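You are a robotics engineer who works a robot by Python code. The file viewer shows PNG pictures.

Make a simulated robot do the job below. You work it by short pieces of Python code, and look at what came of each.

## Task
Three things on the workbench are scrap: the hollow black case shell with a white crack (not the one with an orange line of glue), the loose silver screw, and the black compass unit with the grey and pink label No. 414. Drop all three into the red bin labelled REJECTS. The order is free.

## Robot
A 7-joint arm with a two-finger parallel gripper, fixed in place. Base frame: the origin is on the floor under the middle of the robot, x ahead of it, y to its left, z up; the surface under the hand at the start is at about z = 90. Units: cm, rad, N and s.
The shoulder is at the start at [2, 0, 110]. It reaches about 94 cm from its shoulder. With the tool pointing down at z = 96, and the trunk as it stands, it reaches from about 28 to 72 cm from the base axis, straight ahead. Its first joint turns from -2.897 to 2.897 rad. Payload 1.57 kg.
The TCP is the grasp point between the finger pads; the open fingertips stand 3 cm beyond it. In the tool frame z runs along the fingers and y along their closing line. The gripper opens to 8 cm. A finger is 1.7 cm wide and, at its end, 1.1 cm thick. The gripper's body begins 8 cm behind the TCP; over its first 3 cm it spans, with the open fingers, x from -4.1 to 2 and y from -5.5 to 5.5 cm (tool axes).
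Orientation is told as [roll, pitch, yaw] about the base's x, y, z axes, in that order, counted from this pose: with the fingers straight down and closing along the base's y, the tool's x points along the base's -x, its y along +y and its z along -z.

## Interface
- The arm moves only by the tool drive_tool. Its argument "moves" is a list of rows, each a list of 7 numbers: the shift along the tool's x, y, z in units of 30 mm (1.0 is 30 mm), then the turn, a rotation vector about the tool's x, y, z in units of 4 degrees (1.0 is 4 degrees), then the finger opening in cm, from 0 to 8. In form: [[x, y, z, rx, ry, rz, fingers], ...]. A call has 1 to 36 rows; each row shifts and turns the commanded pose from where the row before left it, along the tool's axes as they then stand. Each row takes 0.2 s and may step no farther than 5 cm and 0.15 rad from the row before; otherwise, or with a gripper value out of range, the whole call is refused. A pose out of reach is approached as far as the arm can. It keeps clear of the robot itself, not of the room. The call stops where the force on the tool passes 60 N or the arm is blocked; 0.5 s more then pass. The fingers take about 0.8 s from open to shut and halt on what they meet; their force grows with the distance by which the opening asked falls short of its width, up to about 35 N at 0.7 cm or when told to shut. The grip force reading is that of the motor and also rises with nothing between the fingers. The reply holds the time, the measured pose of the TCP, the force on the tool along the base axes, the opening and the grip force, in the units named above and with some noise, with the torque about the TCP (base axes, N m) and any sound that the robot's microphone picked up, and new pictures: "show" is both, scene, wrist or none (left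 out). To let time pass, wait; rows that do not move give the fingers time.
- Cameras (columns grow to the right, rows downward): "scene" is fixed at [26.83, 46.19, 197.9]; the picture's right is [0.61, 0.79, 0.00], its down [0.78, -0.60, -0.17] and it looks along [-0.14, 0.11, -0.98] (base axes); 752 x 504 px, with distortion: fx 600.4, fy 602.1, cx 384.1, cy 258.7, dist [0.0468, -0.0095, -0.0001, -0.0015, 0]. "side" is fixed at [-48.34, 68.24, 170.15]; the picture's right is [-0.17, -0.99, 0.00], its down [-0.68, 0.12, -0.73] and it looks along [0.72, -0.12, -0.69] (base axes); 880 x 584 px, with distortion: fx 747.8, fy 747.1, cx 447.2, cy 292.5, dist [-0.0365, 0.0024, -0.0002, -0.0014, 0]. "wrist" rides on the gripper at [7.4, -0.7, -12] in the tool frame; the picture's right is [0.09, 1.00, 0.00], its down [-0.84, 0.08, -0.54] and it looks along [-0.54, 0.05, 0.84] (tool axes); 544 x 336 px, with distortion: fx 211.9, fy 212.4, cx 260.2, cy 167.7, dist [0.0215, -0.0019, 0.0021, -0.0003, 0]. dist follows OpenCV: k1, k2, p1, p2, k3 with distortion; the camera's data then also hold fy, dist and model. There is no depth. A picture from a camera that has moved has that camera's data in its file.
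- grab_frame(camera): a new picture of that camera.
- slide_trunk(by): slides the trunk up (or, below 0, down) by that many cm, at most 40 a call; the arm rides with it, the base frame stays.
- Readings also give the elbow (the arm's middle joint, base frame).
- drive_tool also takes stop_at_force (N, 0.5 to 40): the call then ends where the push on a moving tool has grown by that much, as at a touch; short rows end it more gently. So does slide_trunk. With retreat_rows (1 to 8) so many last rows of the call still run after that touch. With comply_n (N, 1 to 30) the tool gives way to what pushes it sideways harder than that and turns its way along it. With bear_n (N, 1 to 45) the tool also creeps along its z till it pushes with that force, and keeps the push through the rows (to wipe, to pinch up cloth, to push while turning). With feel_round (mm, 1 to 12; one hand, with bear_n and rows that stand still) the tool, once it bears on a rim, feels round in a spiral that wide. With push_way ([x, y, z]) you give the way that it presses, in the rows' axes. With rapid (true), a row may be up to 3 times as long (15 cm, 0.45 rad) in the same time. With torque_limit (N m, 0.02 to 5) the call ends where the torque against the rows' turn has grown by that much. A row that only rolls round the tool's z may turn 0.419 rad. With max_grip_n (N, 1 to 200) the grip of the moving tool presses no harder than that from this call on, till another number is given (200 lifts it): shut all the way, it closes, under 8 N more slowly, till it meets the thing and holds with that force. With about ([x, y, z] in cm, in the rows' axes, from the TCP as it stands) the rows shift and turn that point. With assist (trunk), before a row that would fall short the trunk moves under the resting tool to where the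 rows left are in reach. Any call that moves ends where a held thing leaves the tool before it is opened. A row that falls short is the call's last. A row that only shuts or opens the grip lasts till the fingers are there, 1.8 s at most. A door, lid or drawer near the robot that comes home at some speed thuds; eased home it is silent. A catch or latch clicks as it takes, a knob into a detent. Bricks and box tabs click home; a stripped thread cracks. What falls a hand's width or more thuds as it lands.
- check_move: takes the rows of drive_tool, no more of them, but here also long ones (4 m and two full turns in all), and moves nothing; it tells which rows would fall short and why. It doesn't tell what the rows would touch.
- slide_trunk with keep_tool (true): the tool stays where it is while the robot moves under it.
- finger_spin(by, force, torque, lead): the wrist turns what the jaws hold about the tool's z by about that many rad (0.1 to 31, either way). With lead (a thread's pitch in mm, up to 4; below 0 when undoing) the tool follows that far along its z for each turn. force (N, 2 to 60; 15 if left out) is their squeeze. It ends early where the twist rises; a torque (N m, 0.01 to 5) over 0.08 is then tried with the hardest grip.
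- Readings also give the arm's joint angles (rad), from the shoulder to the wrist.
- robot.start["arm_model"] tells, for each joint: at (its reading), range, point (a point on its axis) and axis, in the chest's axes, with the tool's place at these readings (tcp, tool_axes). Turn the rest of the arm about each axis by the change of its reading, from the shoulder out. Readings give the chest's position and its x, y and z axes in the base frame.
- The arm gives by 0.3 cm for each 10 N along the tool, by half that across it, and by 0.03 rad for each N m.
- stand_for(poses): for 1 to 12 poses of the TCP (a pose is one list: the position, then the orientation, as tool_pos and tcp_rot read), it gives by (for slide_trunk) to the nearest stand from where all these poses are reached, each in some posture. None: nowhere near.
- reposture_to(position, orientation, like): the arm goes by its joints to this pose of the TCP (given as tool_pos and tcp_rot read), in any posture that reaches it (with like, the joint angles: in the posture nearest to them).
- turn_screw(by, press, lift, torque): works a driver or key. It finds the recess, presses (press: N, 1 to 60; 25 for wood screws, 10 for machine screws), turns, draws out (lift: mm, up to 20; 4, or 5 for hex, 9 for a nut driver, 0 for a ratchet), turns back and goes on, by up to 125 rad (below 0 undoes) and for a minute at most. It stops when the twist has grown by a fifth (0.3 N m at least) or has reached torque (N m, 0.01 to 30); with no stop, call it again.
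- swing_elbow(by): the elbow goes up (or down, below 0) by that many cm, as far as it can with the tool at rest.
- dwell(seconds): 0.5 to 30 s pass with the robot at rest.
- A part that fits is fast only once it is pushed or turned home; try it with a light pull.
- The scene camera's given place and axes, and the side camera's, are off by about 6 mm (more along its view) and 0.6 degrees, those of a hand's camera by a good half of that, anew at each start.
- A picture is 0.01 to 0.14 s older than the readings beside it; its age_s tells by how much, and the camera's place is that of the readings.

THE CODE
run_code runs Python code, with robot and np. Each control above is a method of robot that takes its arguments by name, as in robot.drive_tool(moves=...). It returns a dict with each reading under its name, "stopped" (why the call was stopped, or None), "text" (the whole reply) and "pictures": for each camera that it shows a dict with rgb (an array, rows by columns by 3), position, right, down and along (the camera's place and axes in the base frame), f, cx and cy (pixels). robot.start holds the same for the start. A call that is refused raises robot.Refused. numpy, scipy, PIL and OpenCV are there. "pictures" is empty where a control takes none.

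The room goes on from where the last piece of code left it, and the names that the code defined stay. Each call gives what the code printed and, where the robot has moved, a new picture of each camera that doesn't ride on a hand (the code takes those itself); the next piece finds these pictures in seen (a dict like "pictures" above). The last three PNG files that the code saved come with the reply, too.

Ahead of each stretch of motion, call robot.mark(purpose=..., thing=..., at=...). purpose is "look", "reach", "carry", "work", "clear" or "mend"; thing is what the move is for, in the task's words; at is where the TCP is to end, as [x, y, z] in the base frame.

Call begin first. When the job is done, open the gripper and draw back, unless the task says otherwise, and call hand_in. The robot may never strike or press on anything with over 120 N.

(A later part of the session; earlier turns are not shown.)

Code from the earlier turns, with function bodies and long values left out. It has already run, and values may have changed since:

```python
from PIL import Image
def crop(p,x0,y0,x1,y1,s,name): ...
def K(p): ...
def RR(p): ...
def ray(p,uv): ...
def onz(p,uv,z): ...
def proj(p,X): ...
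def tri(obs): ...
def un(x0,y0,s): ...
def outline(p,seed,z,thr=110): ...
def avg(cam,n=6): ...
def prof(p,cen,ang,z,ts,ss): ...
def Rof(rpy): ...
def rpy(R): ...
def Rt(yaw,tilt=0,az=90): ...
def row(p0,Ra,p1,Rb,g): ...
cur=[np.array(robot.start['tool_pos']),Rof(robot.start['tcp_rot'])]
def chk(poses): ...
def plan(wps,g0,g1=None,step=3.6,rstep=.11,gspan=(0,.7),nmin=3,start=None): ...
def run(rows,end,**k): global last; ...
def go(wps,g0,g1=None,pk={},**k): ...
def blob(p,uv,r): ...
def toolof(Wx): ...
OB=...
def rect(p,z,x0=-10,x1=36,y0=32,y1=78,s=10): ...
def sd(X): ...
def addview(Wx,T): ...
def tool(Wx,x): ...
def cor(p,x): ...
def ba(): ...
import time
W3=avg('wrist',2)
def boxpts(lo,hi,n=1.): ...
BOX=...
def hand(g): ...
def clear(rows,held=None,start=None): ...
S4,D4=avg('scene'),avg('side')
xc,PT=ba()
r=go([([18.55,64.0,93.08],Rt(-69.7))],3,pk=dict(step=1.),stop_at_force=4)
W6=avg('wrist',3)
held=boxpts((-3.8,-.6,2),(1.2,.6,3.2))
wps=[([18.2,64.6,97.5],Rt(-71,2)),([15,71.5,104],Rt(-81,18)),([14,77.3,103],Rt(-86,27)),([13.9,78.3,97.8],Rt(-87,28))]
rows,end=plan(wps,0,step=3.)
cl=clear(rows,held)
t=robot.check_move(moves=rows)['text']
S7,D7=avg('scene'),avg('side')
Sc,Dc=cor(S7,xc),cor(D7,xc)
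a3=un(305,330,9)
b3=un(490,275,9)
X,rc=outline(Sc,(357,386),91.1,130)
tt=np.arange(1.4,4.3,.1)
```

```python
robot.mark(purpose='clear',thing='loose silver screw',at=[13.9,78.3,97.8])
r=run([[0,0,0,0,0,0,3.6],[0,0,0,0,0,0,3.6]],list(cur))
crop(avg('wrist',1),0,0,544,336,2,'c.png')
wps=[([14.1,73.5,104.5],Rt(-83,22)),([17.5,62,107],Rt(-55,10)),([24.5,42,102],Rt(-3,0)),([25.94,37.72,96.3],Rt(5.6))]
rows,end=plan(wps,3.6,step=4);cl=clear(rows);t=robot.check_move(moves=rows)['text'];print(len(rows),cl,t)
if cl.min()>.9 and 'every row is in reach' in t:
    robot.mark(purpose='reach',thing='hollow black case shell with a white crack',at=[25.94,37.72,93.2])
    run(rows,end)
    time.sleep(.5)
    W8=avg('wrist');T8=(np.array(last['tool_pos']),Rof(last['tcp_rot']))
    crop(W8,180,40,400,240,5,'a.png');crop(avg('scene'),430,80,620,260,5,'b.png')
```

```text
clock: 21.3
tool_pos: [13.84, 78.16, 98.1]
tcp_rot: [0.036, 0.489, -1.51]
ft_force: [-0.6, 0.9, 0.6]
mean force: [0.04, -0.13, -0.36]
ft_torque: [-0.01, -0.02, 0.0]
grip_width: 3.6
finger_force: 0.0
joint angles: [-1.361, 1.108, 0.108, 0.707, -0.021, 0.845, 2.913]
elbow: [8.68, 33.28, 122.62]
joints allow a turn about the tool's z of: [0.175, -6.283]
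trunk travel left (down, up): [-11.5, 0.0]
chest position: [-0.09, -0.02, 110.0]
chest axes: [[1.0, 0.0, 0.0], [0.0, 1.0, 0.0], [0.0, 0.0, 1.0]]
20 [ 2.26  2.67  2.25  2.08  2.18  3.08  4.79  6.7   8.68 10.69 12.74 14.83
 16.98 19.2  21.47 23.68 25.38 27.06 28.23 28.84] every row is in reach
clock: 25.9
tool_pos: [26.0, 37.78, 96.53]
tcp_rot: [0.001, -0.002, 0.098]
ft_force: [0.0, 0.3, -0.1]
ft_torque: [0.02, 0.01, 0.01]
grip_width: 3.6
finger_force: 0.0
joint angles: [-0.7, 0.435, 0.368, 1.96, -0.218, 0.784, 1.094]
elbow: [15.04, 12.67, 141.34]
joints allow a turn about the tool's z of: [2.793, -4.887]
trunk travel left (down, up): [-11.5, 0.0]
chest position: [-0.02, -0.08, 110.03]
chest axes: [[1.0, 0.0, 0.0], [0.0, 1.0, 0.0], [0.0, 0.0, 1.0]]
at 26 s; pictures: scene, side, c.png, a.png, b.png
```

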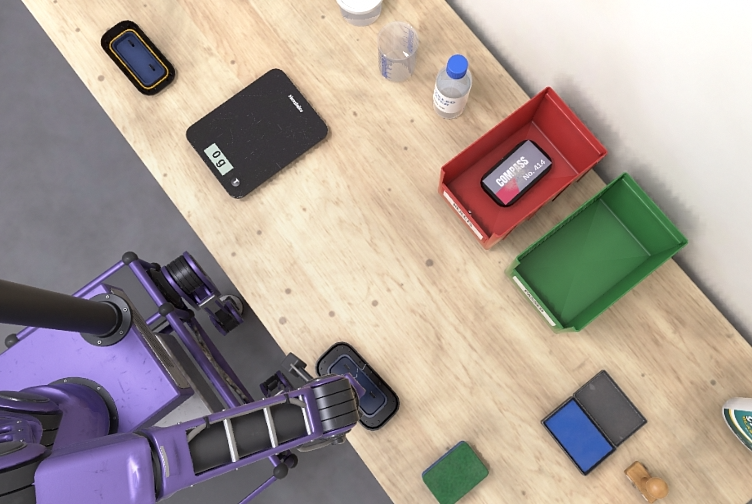

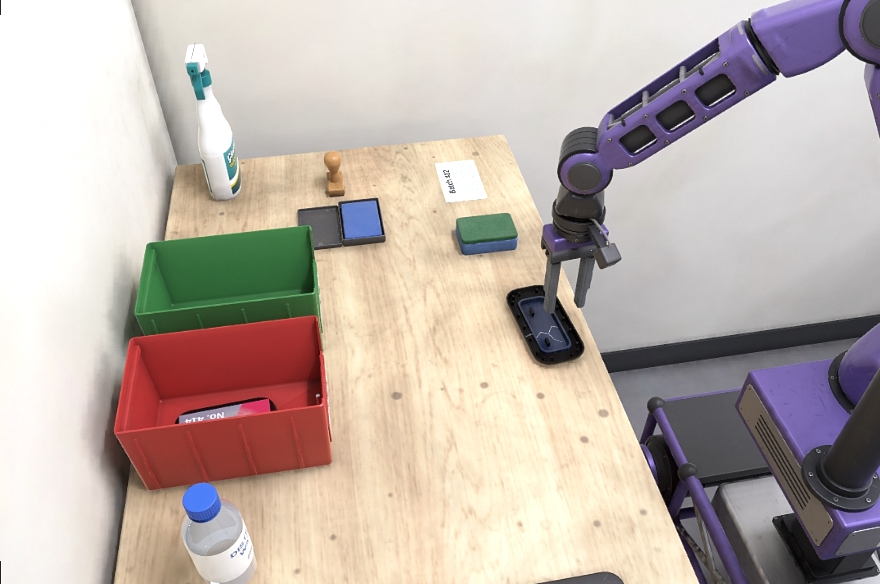

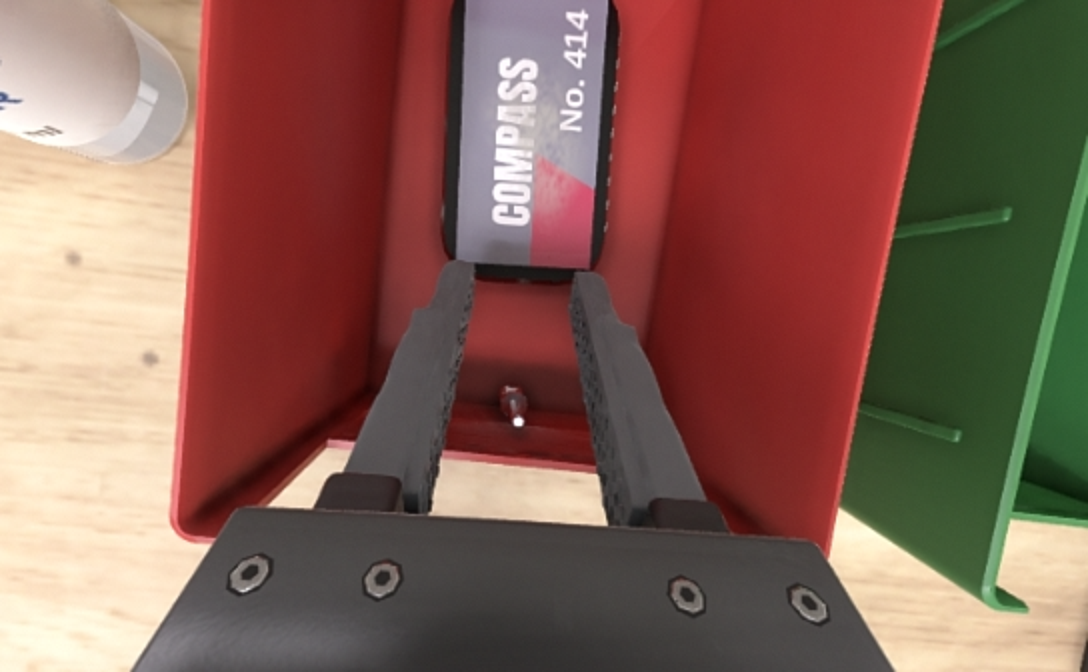

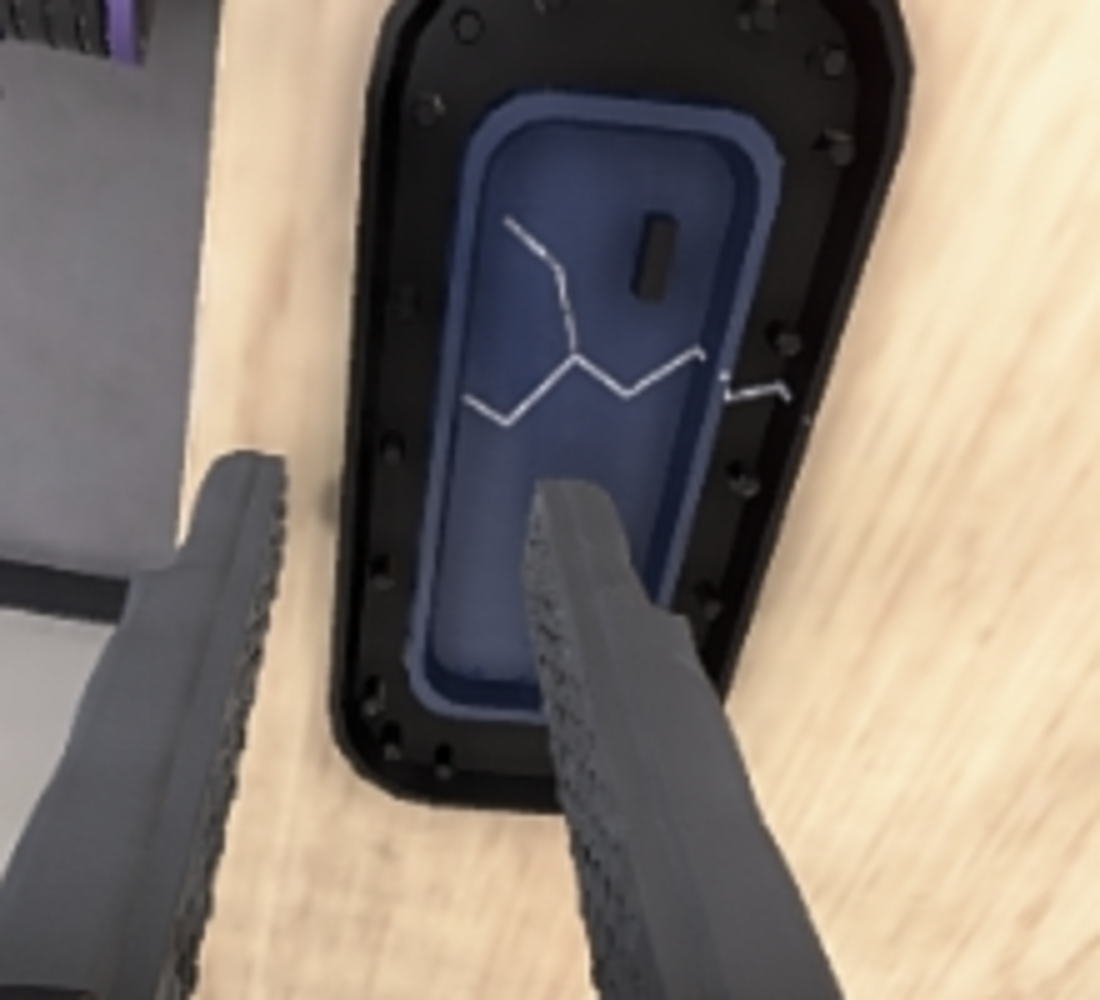

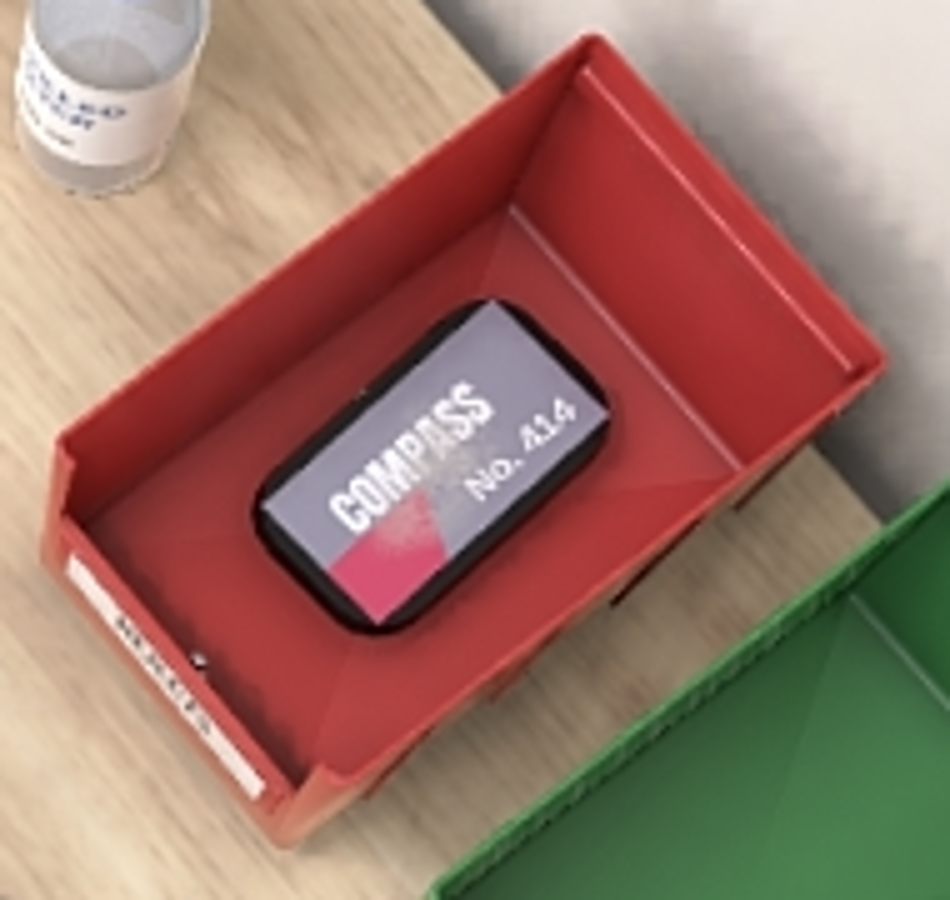

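```python
addview(W8,T8);w8=un(180,40,5)
OB['fork']=(None,[(S7,a3(411,436)),(D7,b3(527,527)),(W8,w8(576,356))])
OB['cr2']=(None,[(S7,a3(466,416)),(D7,b3(457,515)),(W8,w8(628,394))])
OB['cr3']=(None,[(S7,a3(416,522)),(D7,b3(555,463)),(W8,w8(506,423))])
xc,PT=ba();q=cor(W8,xc);t,R=tool(W8,xc);print(t,PT['fork'],PT['cr2'],PT['cr3'])
for u,z in(((366,100),91),((345,450),91),((332,700),91),((483,185),90.8),((428,650),90.8),((912,90),91),((790,490),91),((600,122),90.8),((500,706),90.8)):
    X=onz(q,w8(*u),z);print(u,X,R.T@(X-t))
```

```text
rms 0.627057558471154 max 2.3180414000466953
[[-0.29 -0.22  1.28 -0.18  0.02 -0.09]
 [-0.14 -0.58 -0.02  0.21 -0.15  0.01]
 [ 0.   -0.18  0.81  0.35  0.26  0.3 ]] [89.82 91.95  0.77  2.95]
[ 1.41 -0.    0.8   1.64 -0.5   0.44 -0.98 -1.14  2.31 -0.74 -1.16  0.81
  0.17 -0.48]
[25.91 37.79 96.45] [24.12 40.36 90.02] [24.55 41.43 90.08] [25.51 39.48 89.99]
(366, 100) [20.84 36.18 91.  ] [ 5.21 -1.11  5.44]
(345, 450) [26.15 36.74 91.  ] [-0.12 -1.07  5.45]
(332, 700) [31.41 37.34 91.  ] [-5.42 -0.98  5.46]
(483, 185) [21.65 38.09 90.8 ] [4.22 0.71 5.64]
(428, 650) [30.01 38.99 90.8 ] [-4.19  0.79  5.65]
(912, 90) [19.27 43.7  91.  ] [6.05 6.53 5.44]
(790, 490) [25.39 44.43 91.  ] [-0.12  6.66  5.45]
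(600, 122) [20.5  39.56 90.8 ] [5.23 2.28 5.64]
(500, 706) [31.05 40.68 90.8 ] [-5.39  2.37  5.66]
at 26 s; pictures: none, as the robot has not moved
```

```python
cur[:]=[t,R]
robot.mark(purpose='reach',thing='hollow black case shell with a white crack',at=[25.95,37.65,93.12])
r=go([([25.95,37.65,93.12],Rt(5.9))],3.6,pk=dict(step=.9),stop_at_force=4)
if not r['stopped']:
    run([[0,0,0,0,0,0,0],[0,0,0,0,0,0,0]],list(cur),max_grip_n=25)
W9=avg('wrist',3);crop(W9,0,0,544,336,2,'a.png')
```

```text
clock: 27.8
tool_pos: [26.04, 37.78, 93.27]
tcp_rot: [0.002, -0.002, 0.103]
ft_force: [-1.0, -0.3, 1.7]
ft_torque: [0.04, 0.0, 0.02]
grip_width: 3.6
finger_force: 0.1
joint angles: [-0.698, 0.501, 0.374, 1.977, -0.274, 0.71, 1.134]
elbow: [16.59, 13.93, 139.94]
joints allow a turn about the tool's z of: [2.793, -4.887]
trunk travel left (down, up): [-11.5, 0.0]
chest position: [0.03, -0.02, 109.94]
chest axes: [[1.0, 0.0, 0.0001], [0.0, 1.0, 0.0002], [-0.0001, -0.0002, 1.0]]
clock: 29.2
tool_pos: [26.06, 37.78, 93.2]
tcp_rot: [0.004, 0.005, 0.102]
ft_force: [0.2, -0.5, 3.1]
mean force: [-0.06, -0.07, 2.76]
ft_torque: [0.01, 0.0, 0.04]
grip_width: 1.76
finger_force: 21.3
joint angles: [-0.689, 0.501, 0.377, 1.977, -0.267, 0.709, 1.126]
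elbow: [16.92, 14.02, 140.06]
joints allow a turn about the tool's z of: [2.793, -4.887]
trunk travel left (down, up): [-11.5, 0.0]
chest position: [0.03, -0.02, 109.93]
chest axes: [[1.0, 0.0, 0.0001], [0.0, 1.0, 0.0001], [-0.0001, -0.0001, 1.0]]
at 29 s; pictures: scene, side, a.png
```

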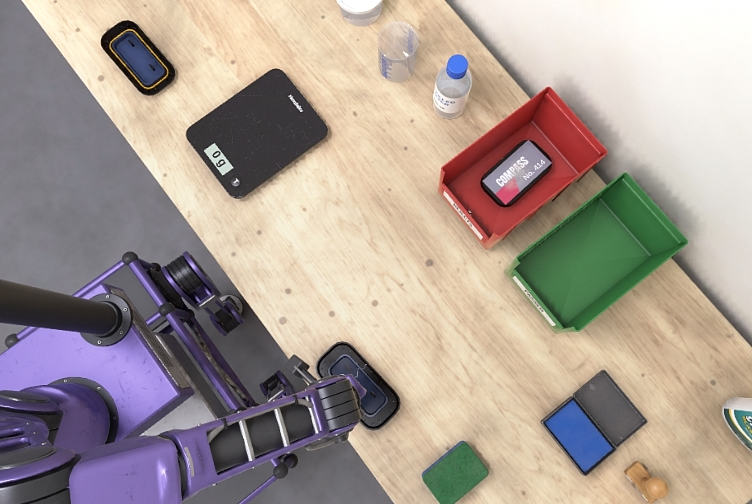

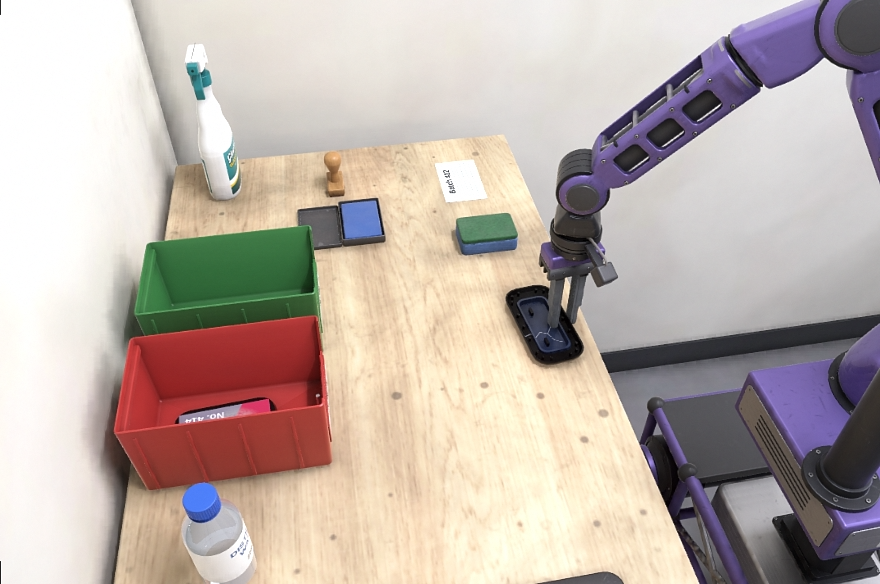

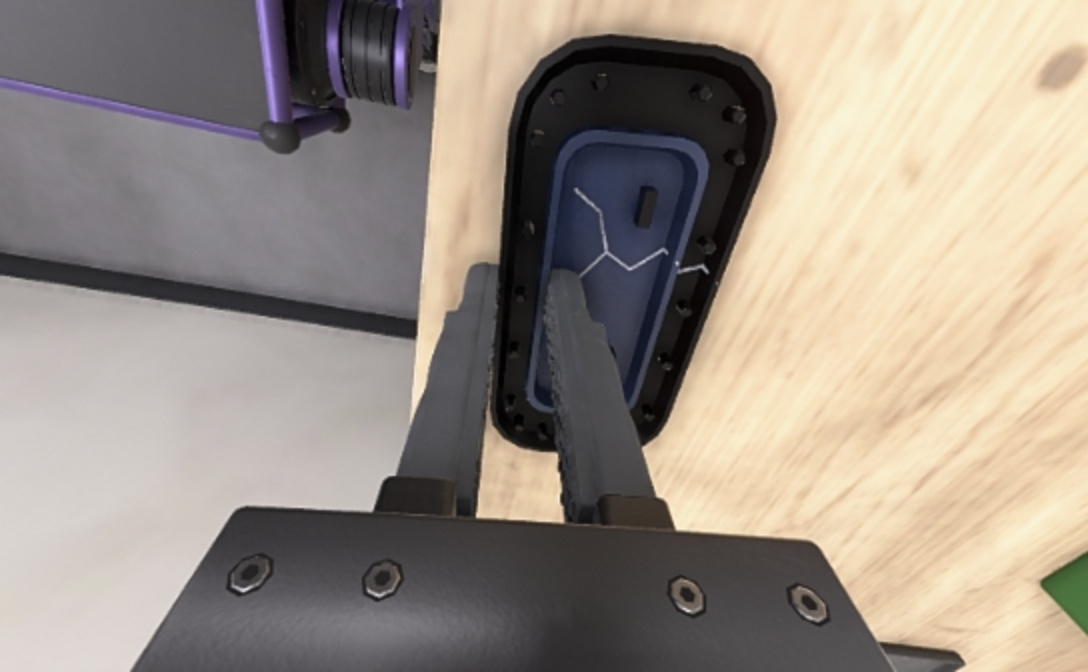

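```python
robot.mark(purpose='carry',thing='hollow black case shell with a white crack',at=[11.6,82,101])
go([([25.6,39,97.5],Rt(4)),([20.5,52,104],Rt(-32,9))],0,pk=dict(step=3.))
W10=avg('wrist',3);crop(W10,0,0,544,336,2,'a.png')
held=boxpts((-8,-1,2),(8.2,7,3.4))
wps=[([14.3,67,109],Rt(-70,25)),([11.7,78,108.3],Rt(-88,35)),([11.6,82,101],Rt(-89,37))]
rows,end=plan(wps,0,step=3.2);cl=clear(rows,held);t=robot.check_move(moves=rows)['text'];print(len(rows),cl,t)
X=held@end[1].T+end[0];print(X.min(0),X.max(0))
```

```text
clock: 31.7
tool_pos: [20.32, 52.28, 103.78]
tcp_rot: [0.135, 0.084, -0.552]
ft_force: [0.9, -0.5, 0.1]
ft_torque: [0.02, -0.01, 0.05]
grip_width: 1.76
finger_force: 21.0
joint angles: [-0.981, 0.494, 0.307, 1.613, -0.117, 0.908, 1.866]
elbow: [12.54, 17.09, 140.03]
joints allow a turn about the tool's z of: [1.745, -5.585]
trunk travel left (down, up): [-11.5, 0.0]
chest position: [0.04, -0.01, 109.93]
chest axes: [[1.0, 0.0, -0.0001], [0.0, 1.0, 0.0], [0.0001, 0.0, 1.0]]
15 [10.03  8.62  7.16  6.36  6.18  6.03  5.62  4.75  3.25  1.26  0.5   0.9
  1.53  2.04  2.06] every row is in reach
[10.46 76.8  93.46] [ 18.74  90.69 104.41]
at 32 s; pictures: scene, side, a.png
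```

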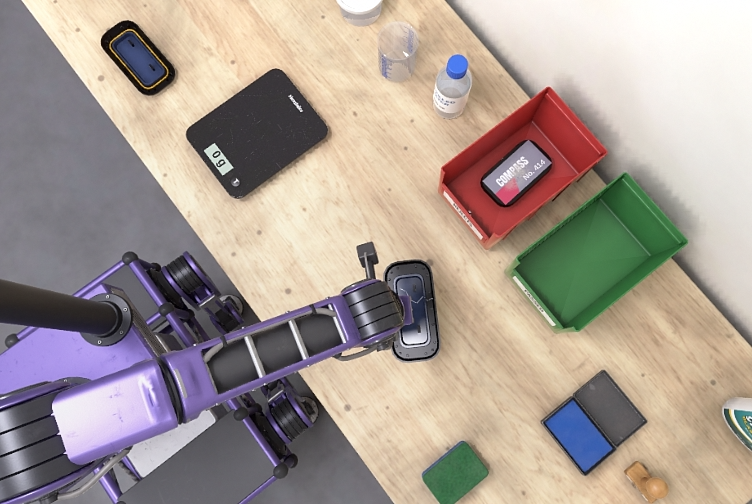

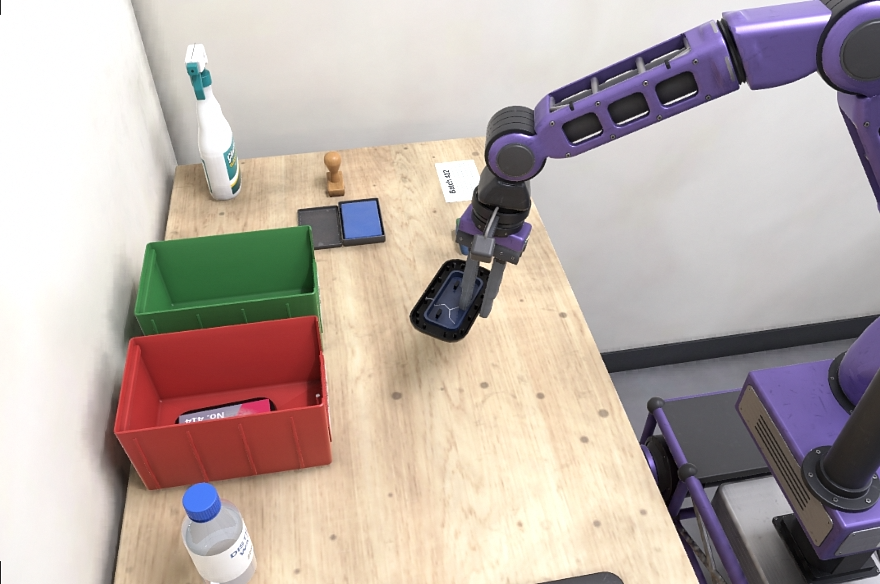

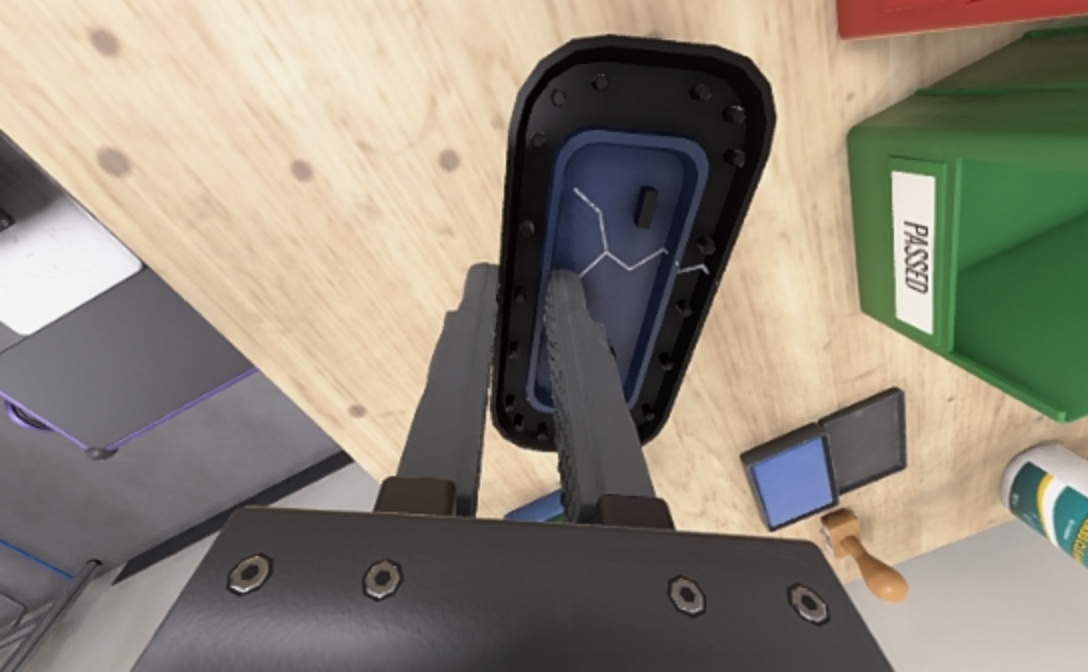

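```python
BOX+= [((6.5,73.1,90),(8.7,73.7,100)),((19.1,73.1,90),(21.3,73.7,100))]
wps=[([13.6,67,110],Rt(-72,25)),([11.0,78.5,109.5],Rt(-88,35)),([11.0,82,100.6],Rt(-89,37))]
rows,end=plan(wps,0,step=3.2);cl=clear(rows,held);t=robot.check_move(moves=rows)['text'];print(len(rows),cl,t)
if cl.min()>1.1 and 'every row is in reach' in t:
    robot.mark(purpose='carry',thing='hollow black case shell with a white crack',at=[11.0,82,100.6])
    run(rows,end)
    crop(avg('wrist',2),0,0,544,336,2,'a.png')
```

```text
16 [10.08  8.82  7.57  6.96  6.89  6.93  6.72  6.05  4.79  2.95  1.46  1.37
  1.73  2.08  2.28  1.97] every row is in reach
clock: 35.1
tool_pos: [11.0, 82.14, 100.56]
tcp_rot: [0.013, 0.648, -1.548]
ft_force: [-0.5, 0.2, -0.7]
ft_torque: [0.0, 0.03, 0.04]
grip_width: 1.76
finger_force: 20.2
joint angles: [-1.415, 1.138, 0.073, 0.634, 0.031, 0.728, 2.962]
elbow: [7.14, 33.68, 121.87]
joints allow a turn about the tool's z of: [0.0, -6.283]
trunk travel left (down, up): [-11.5, 0.0]
chest position: [0.04, -0.0, 109.93]
chest axes: [[1.0, 0.0, 0.0], [0.0, 1.0, -0.0001], [0.0, 0.0001, 1.0]]
at 35 s; pictures: scene, side, a.png
```

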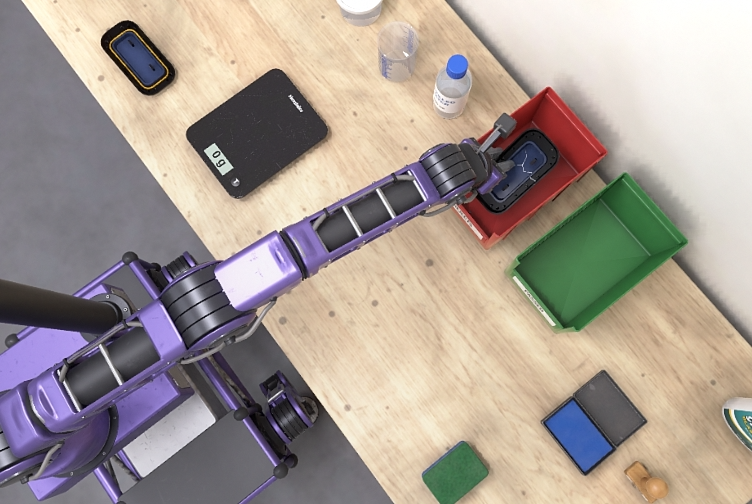

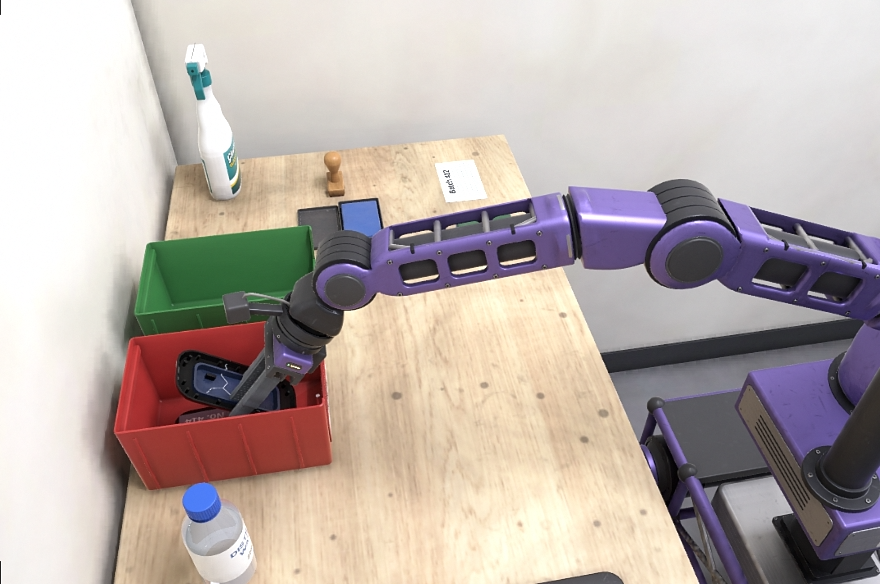

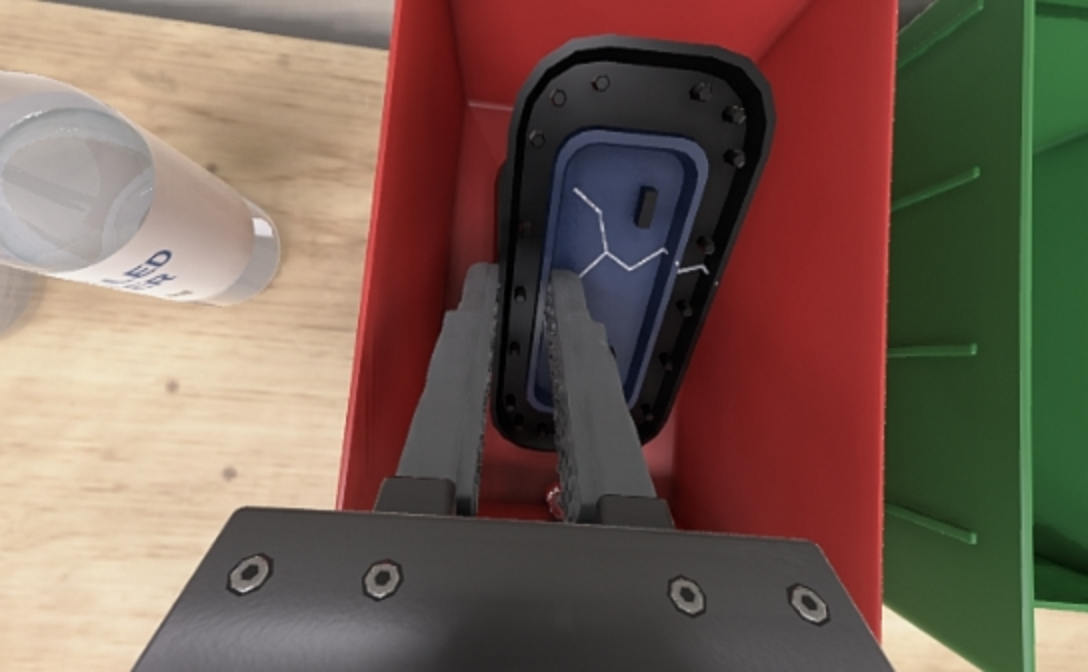

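```python
robot.mark(purpose='clear',thing='hollow black case shell with a white crack',at=[10,68,115])
r=run([[0,0,0,0,0,0,3.4],[0,0,0,0,0,0,3.4]],list(cur))
crop(avg('wrist',1),0,0,544,336,2,'c.png')
wps=[([11,77.5,108],Rt(-87,32)),([10,68,115],Rt(-84,24))]
rows,end=plan(wps,3.4,8,gspan=(.45,1));cl=clear(rows);t=robot.check_move(moves=rows)['text'];print(len(rows),cl,t)
if cl.min()>.4 and 'every row is in reach' in t:
    run(rows,end)
    time.sleep(1)
    crop(avg('wrist',3),0,0,544,336,2,'a.png');SE=avg('scene');crop(SE,430,80,620,260,5,'b.png')
```

```text
clock: 35.9
tool_pos: [11.0, 82.13, 100.56]
tcp_rot: [0.013, 0.648, -1.548]
ft_force: [0.1, 0.8, 0.1]
mean force: [0.38, -0.26, -0.13]
ft_torque: [0.0, -0.04, 0.0]
grip_width: 3.38
finger_force: 0.0
joint angles: [-1.415, 1.136, 0.073, 0.635, 0.031, 0.728, 2.962]
elbow: [7.14, 33.68, 121.87]
joints allow a turn about the tool's z of: [0.0, -6.283]
trunk travel left (down, up): [-11.5, 0.0]
chest position: [0.04, -0.01, 109.93]
chest axes: [[1.0, 0.0, 0.0], [0.0, 1.0, 0.0], [0.0, 0.0, 1.0]]
8 [ 0.58  0.57  0.64  2.34  4.5   6.52  8.53 10.03] every row is in reach
clock: 38.0
tool_pos: [10.1, 68.02, 114.93]
tcp_rot: [0.045, 0.417, -1.46]
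ft_force: [0.7, 1.4, -0.2]
ft_torque: [0.02, -0.01, 0.01]
grip_width: 8.02
finger_force: 0.0
joint angles: [-1.375, 0.637, 0.108, 1.079, -0.017, 1.012, 2.925]
elbow: [6.47, 23.86, 136.74]
joints allow a turn about the tool's z of: [0.175, -6.283]
trunk travel left (down, up): [-11.5, 0.0]
chest position: [0.03, -0.0, 109.93]
chest axes: [[1.0, 0.0, 0.0001], [0.0, 1.0, -0.0001], [-0.0001, 0.0001, 1.0]]
at 38 s; pictures: scene, side, c.png, a.png, b.png
```

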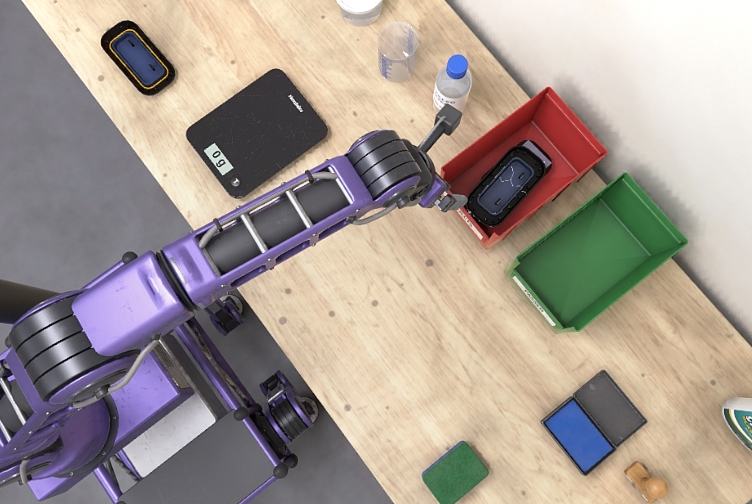

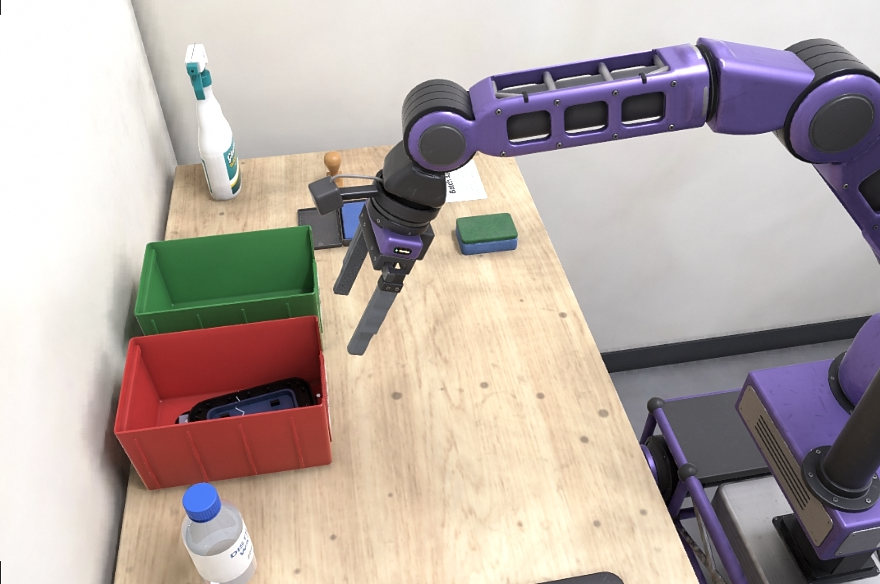

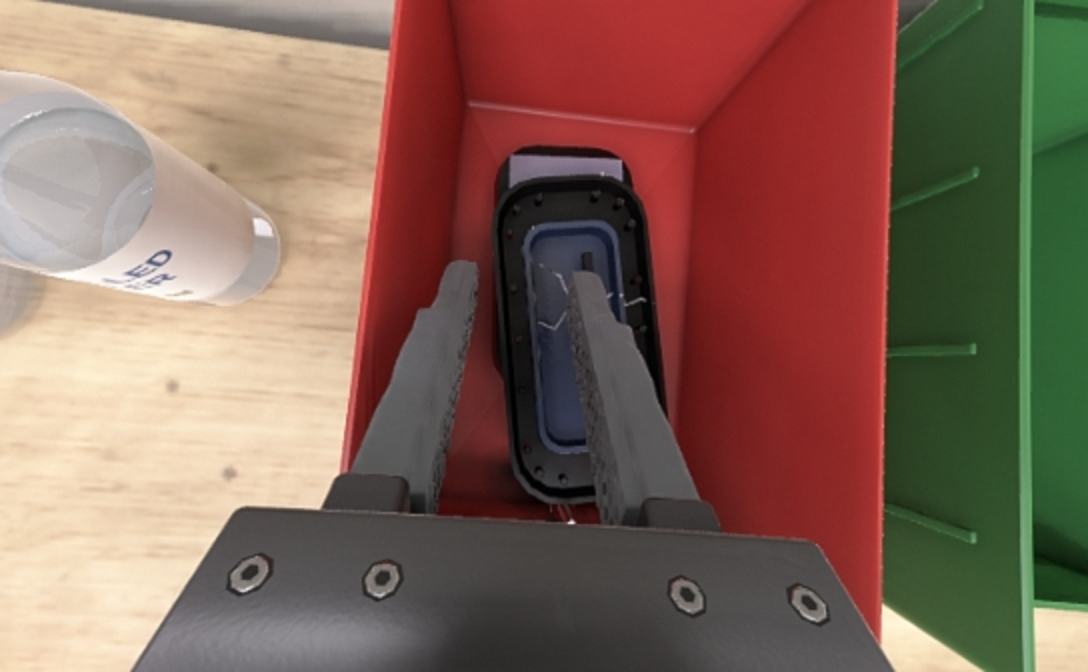

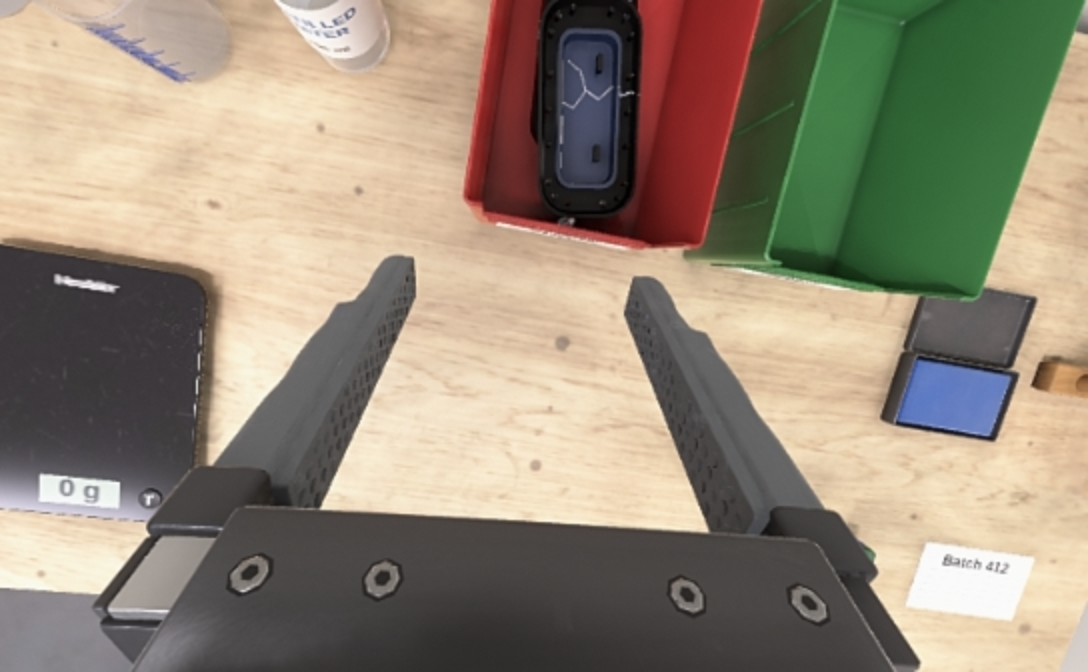

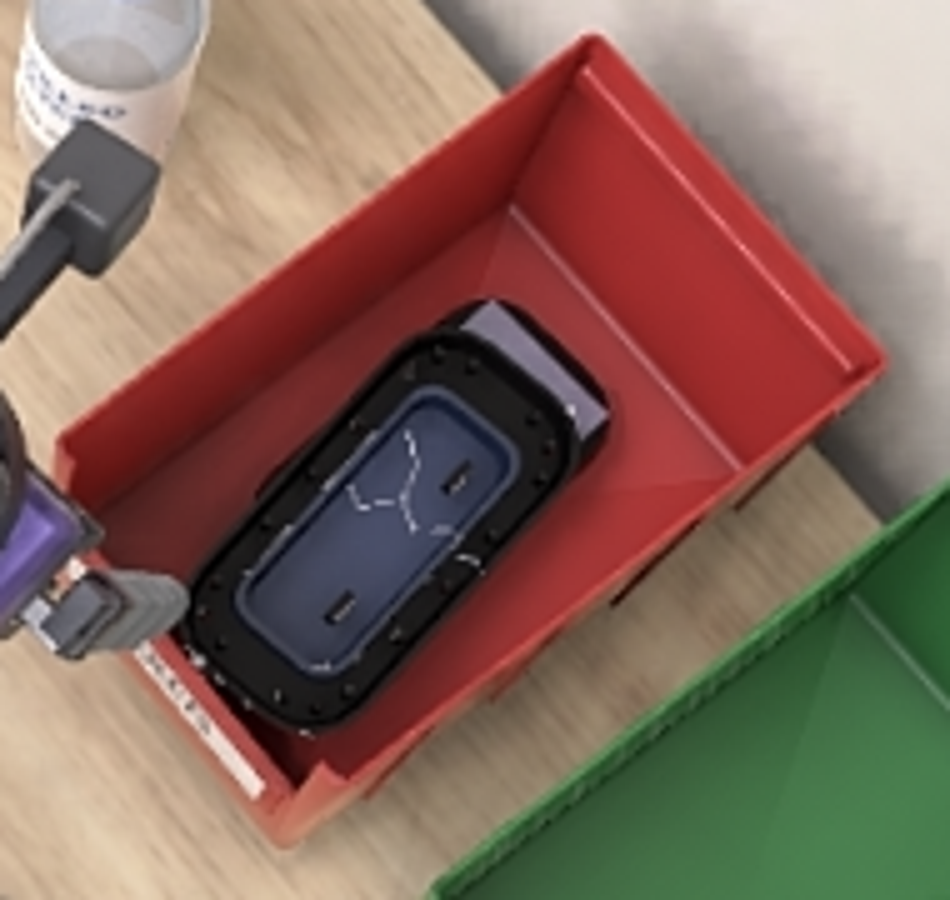

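Request:
hand_in()

```text
Handed in.
```

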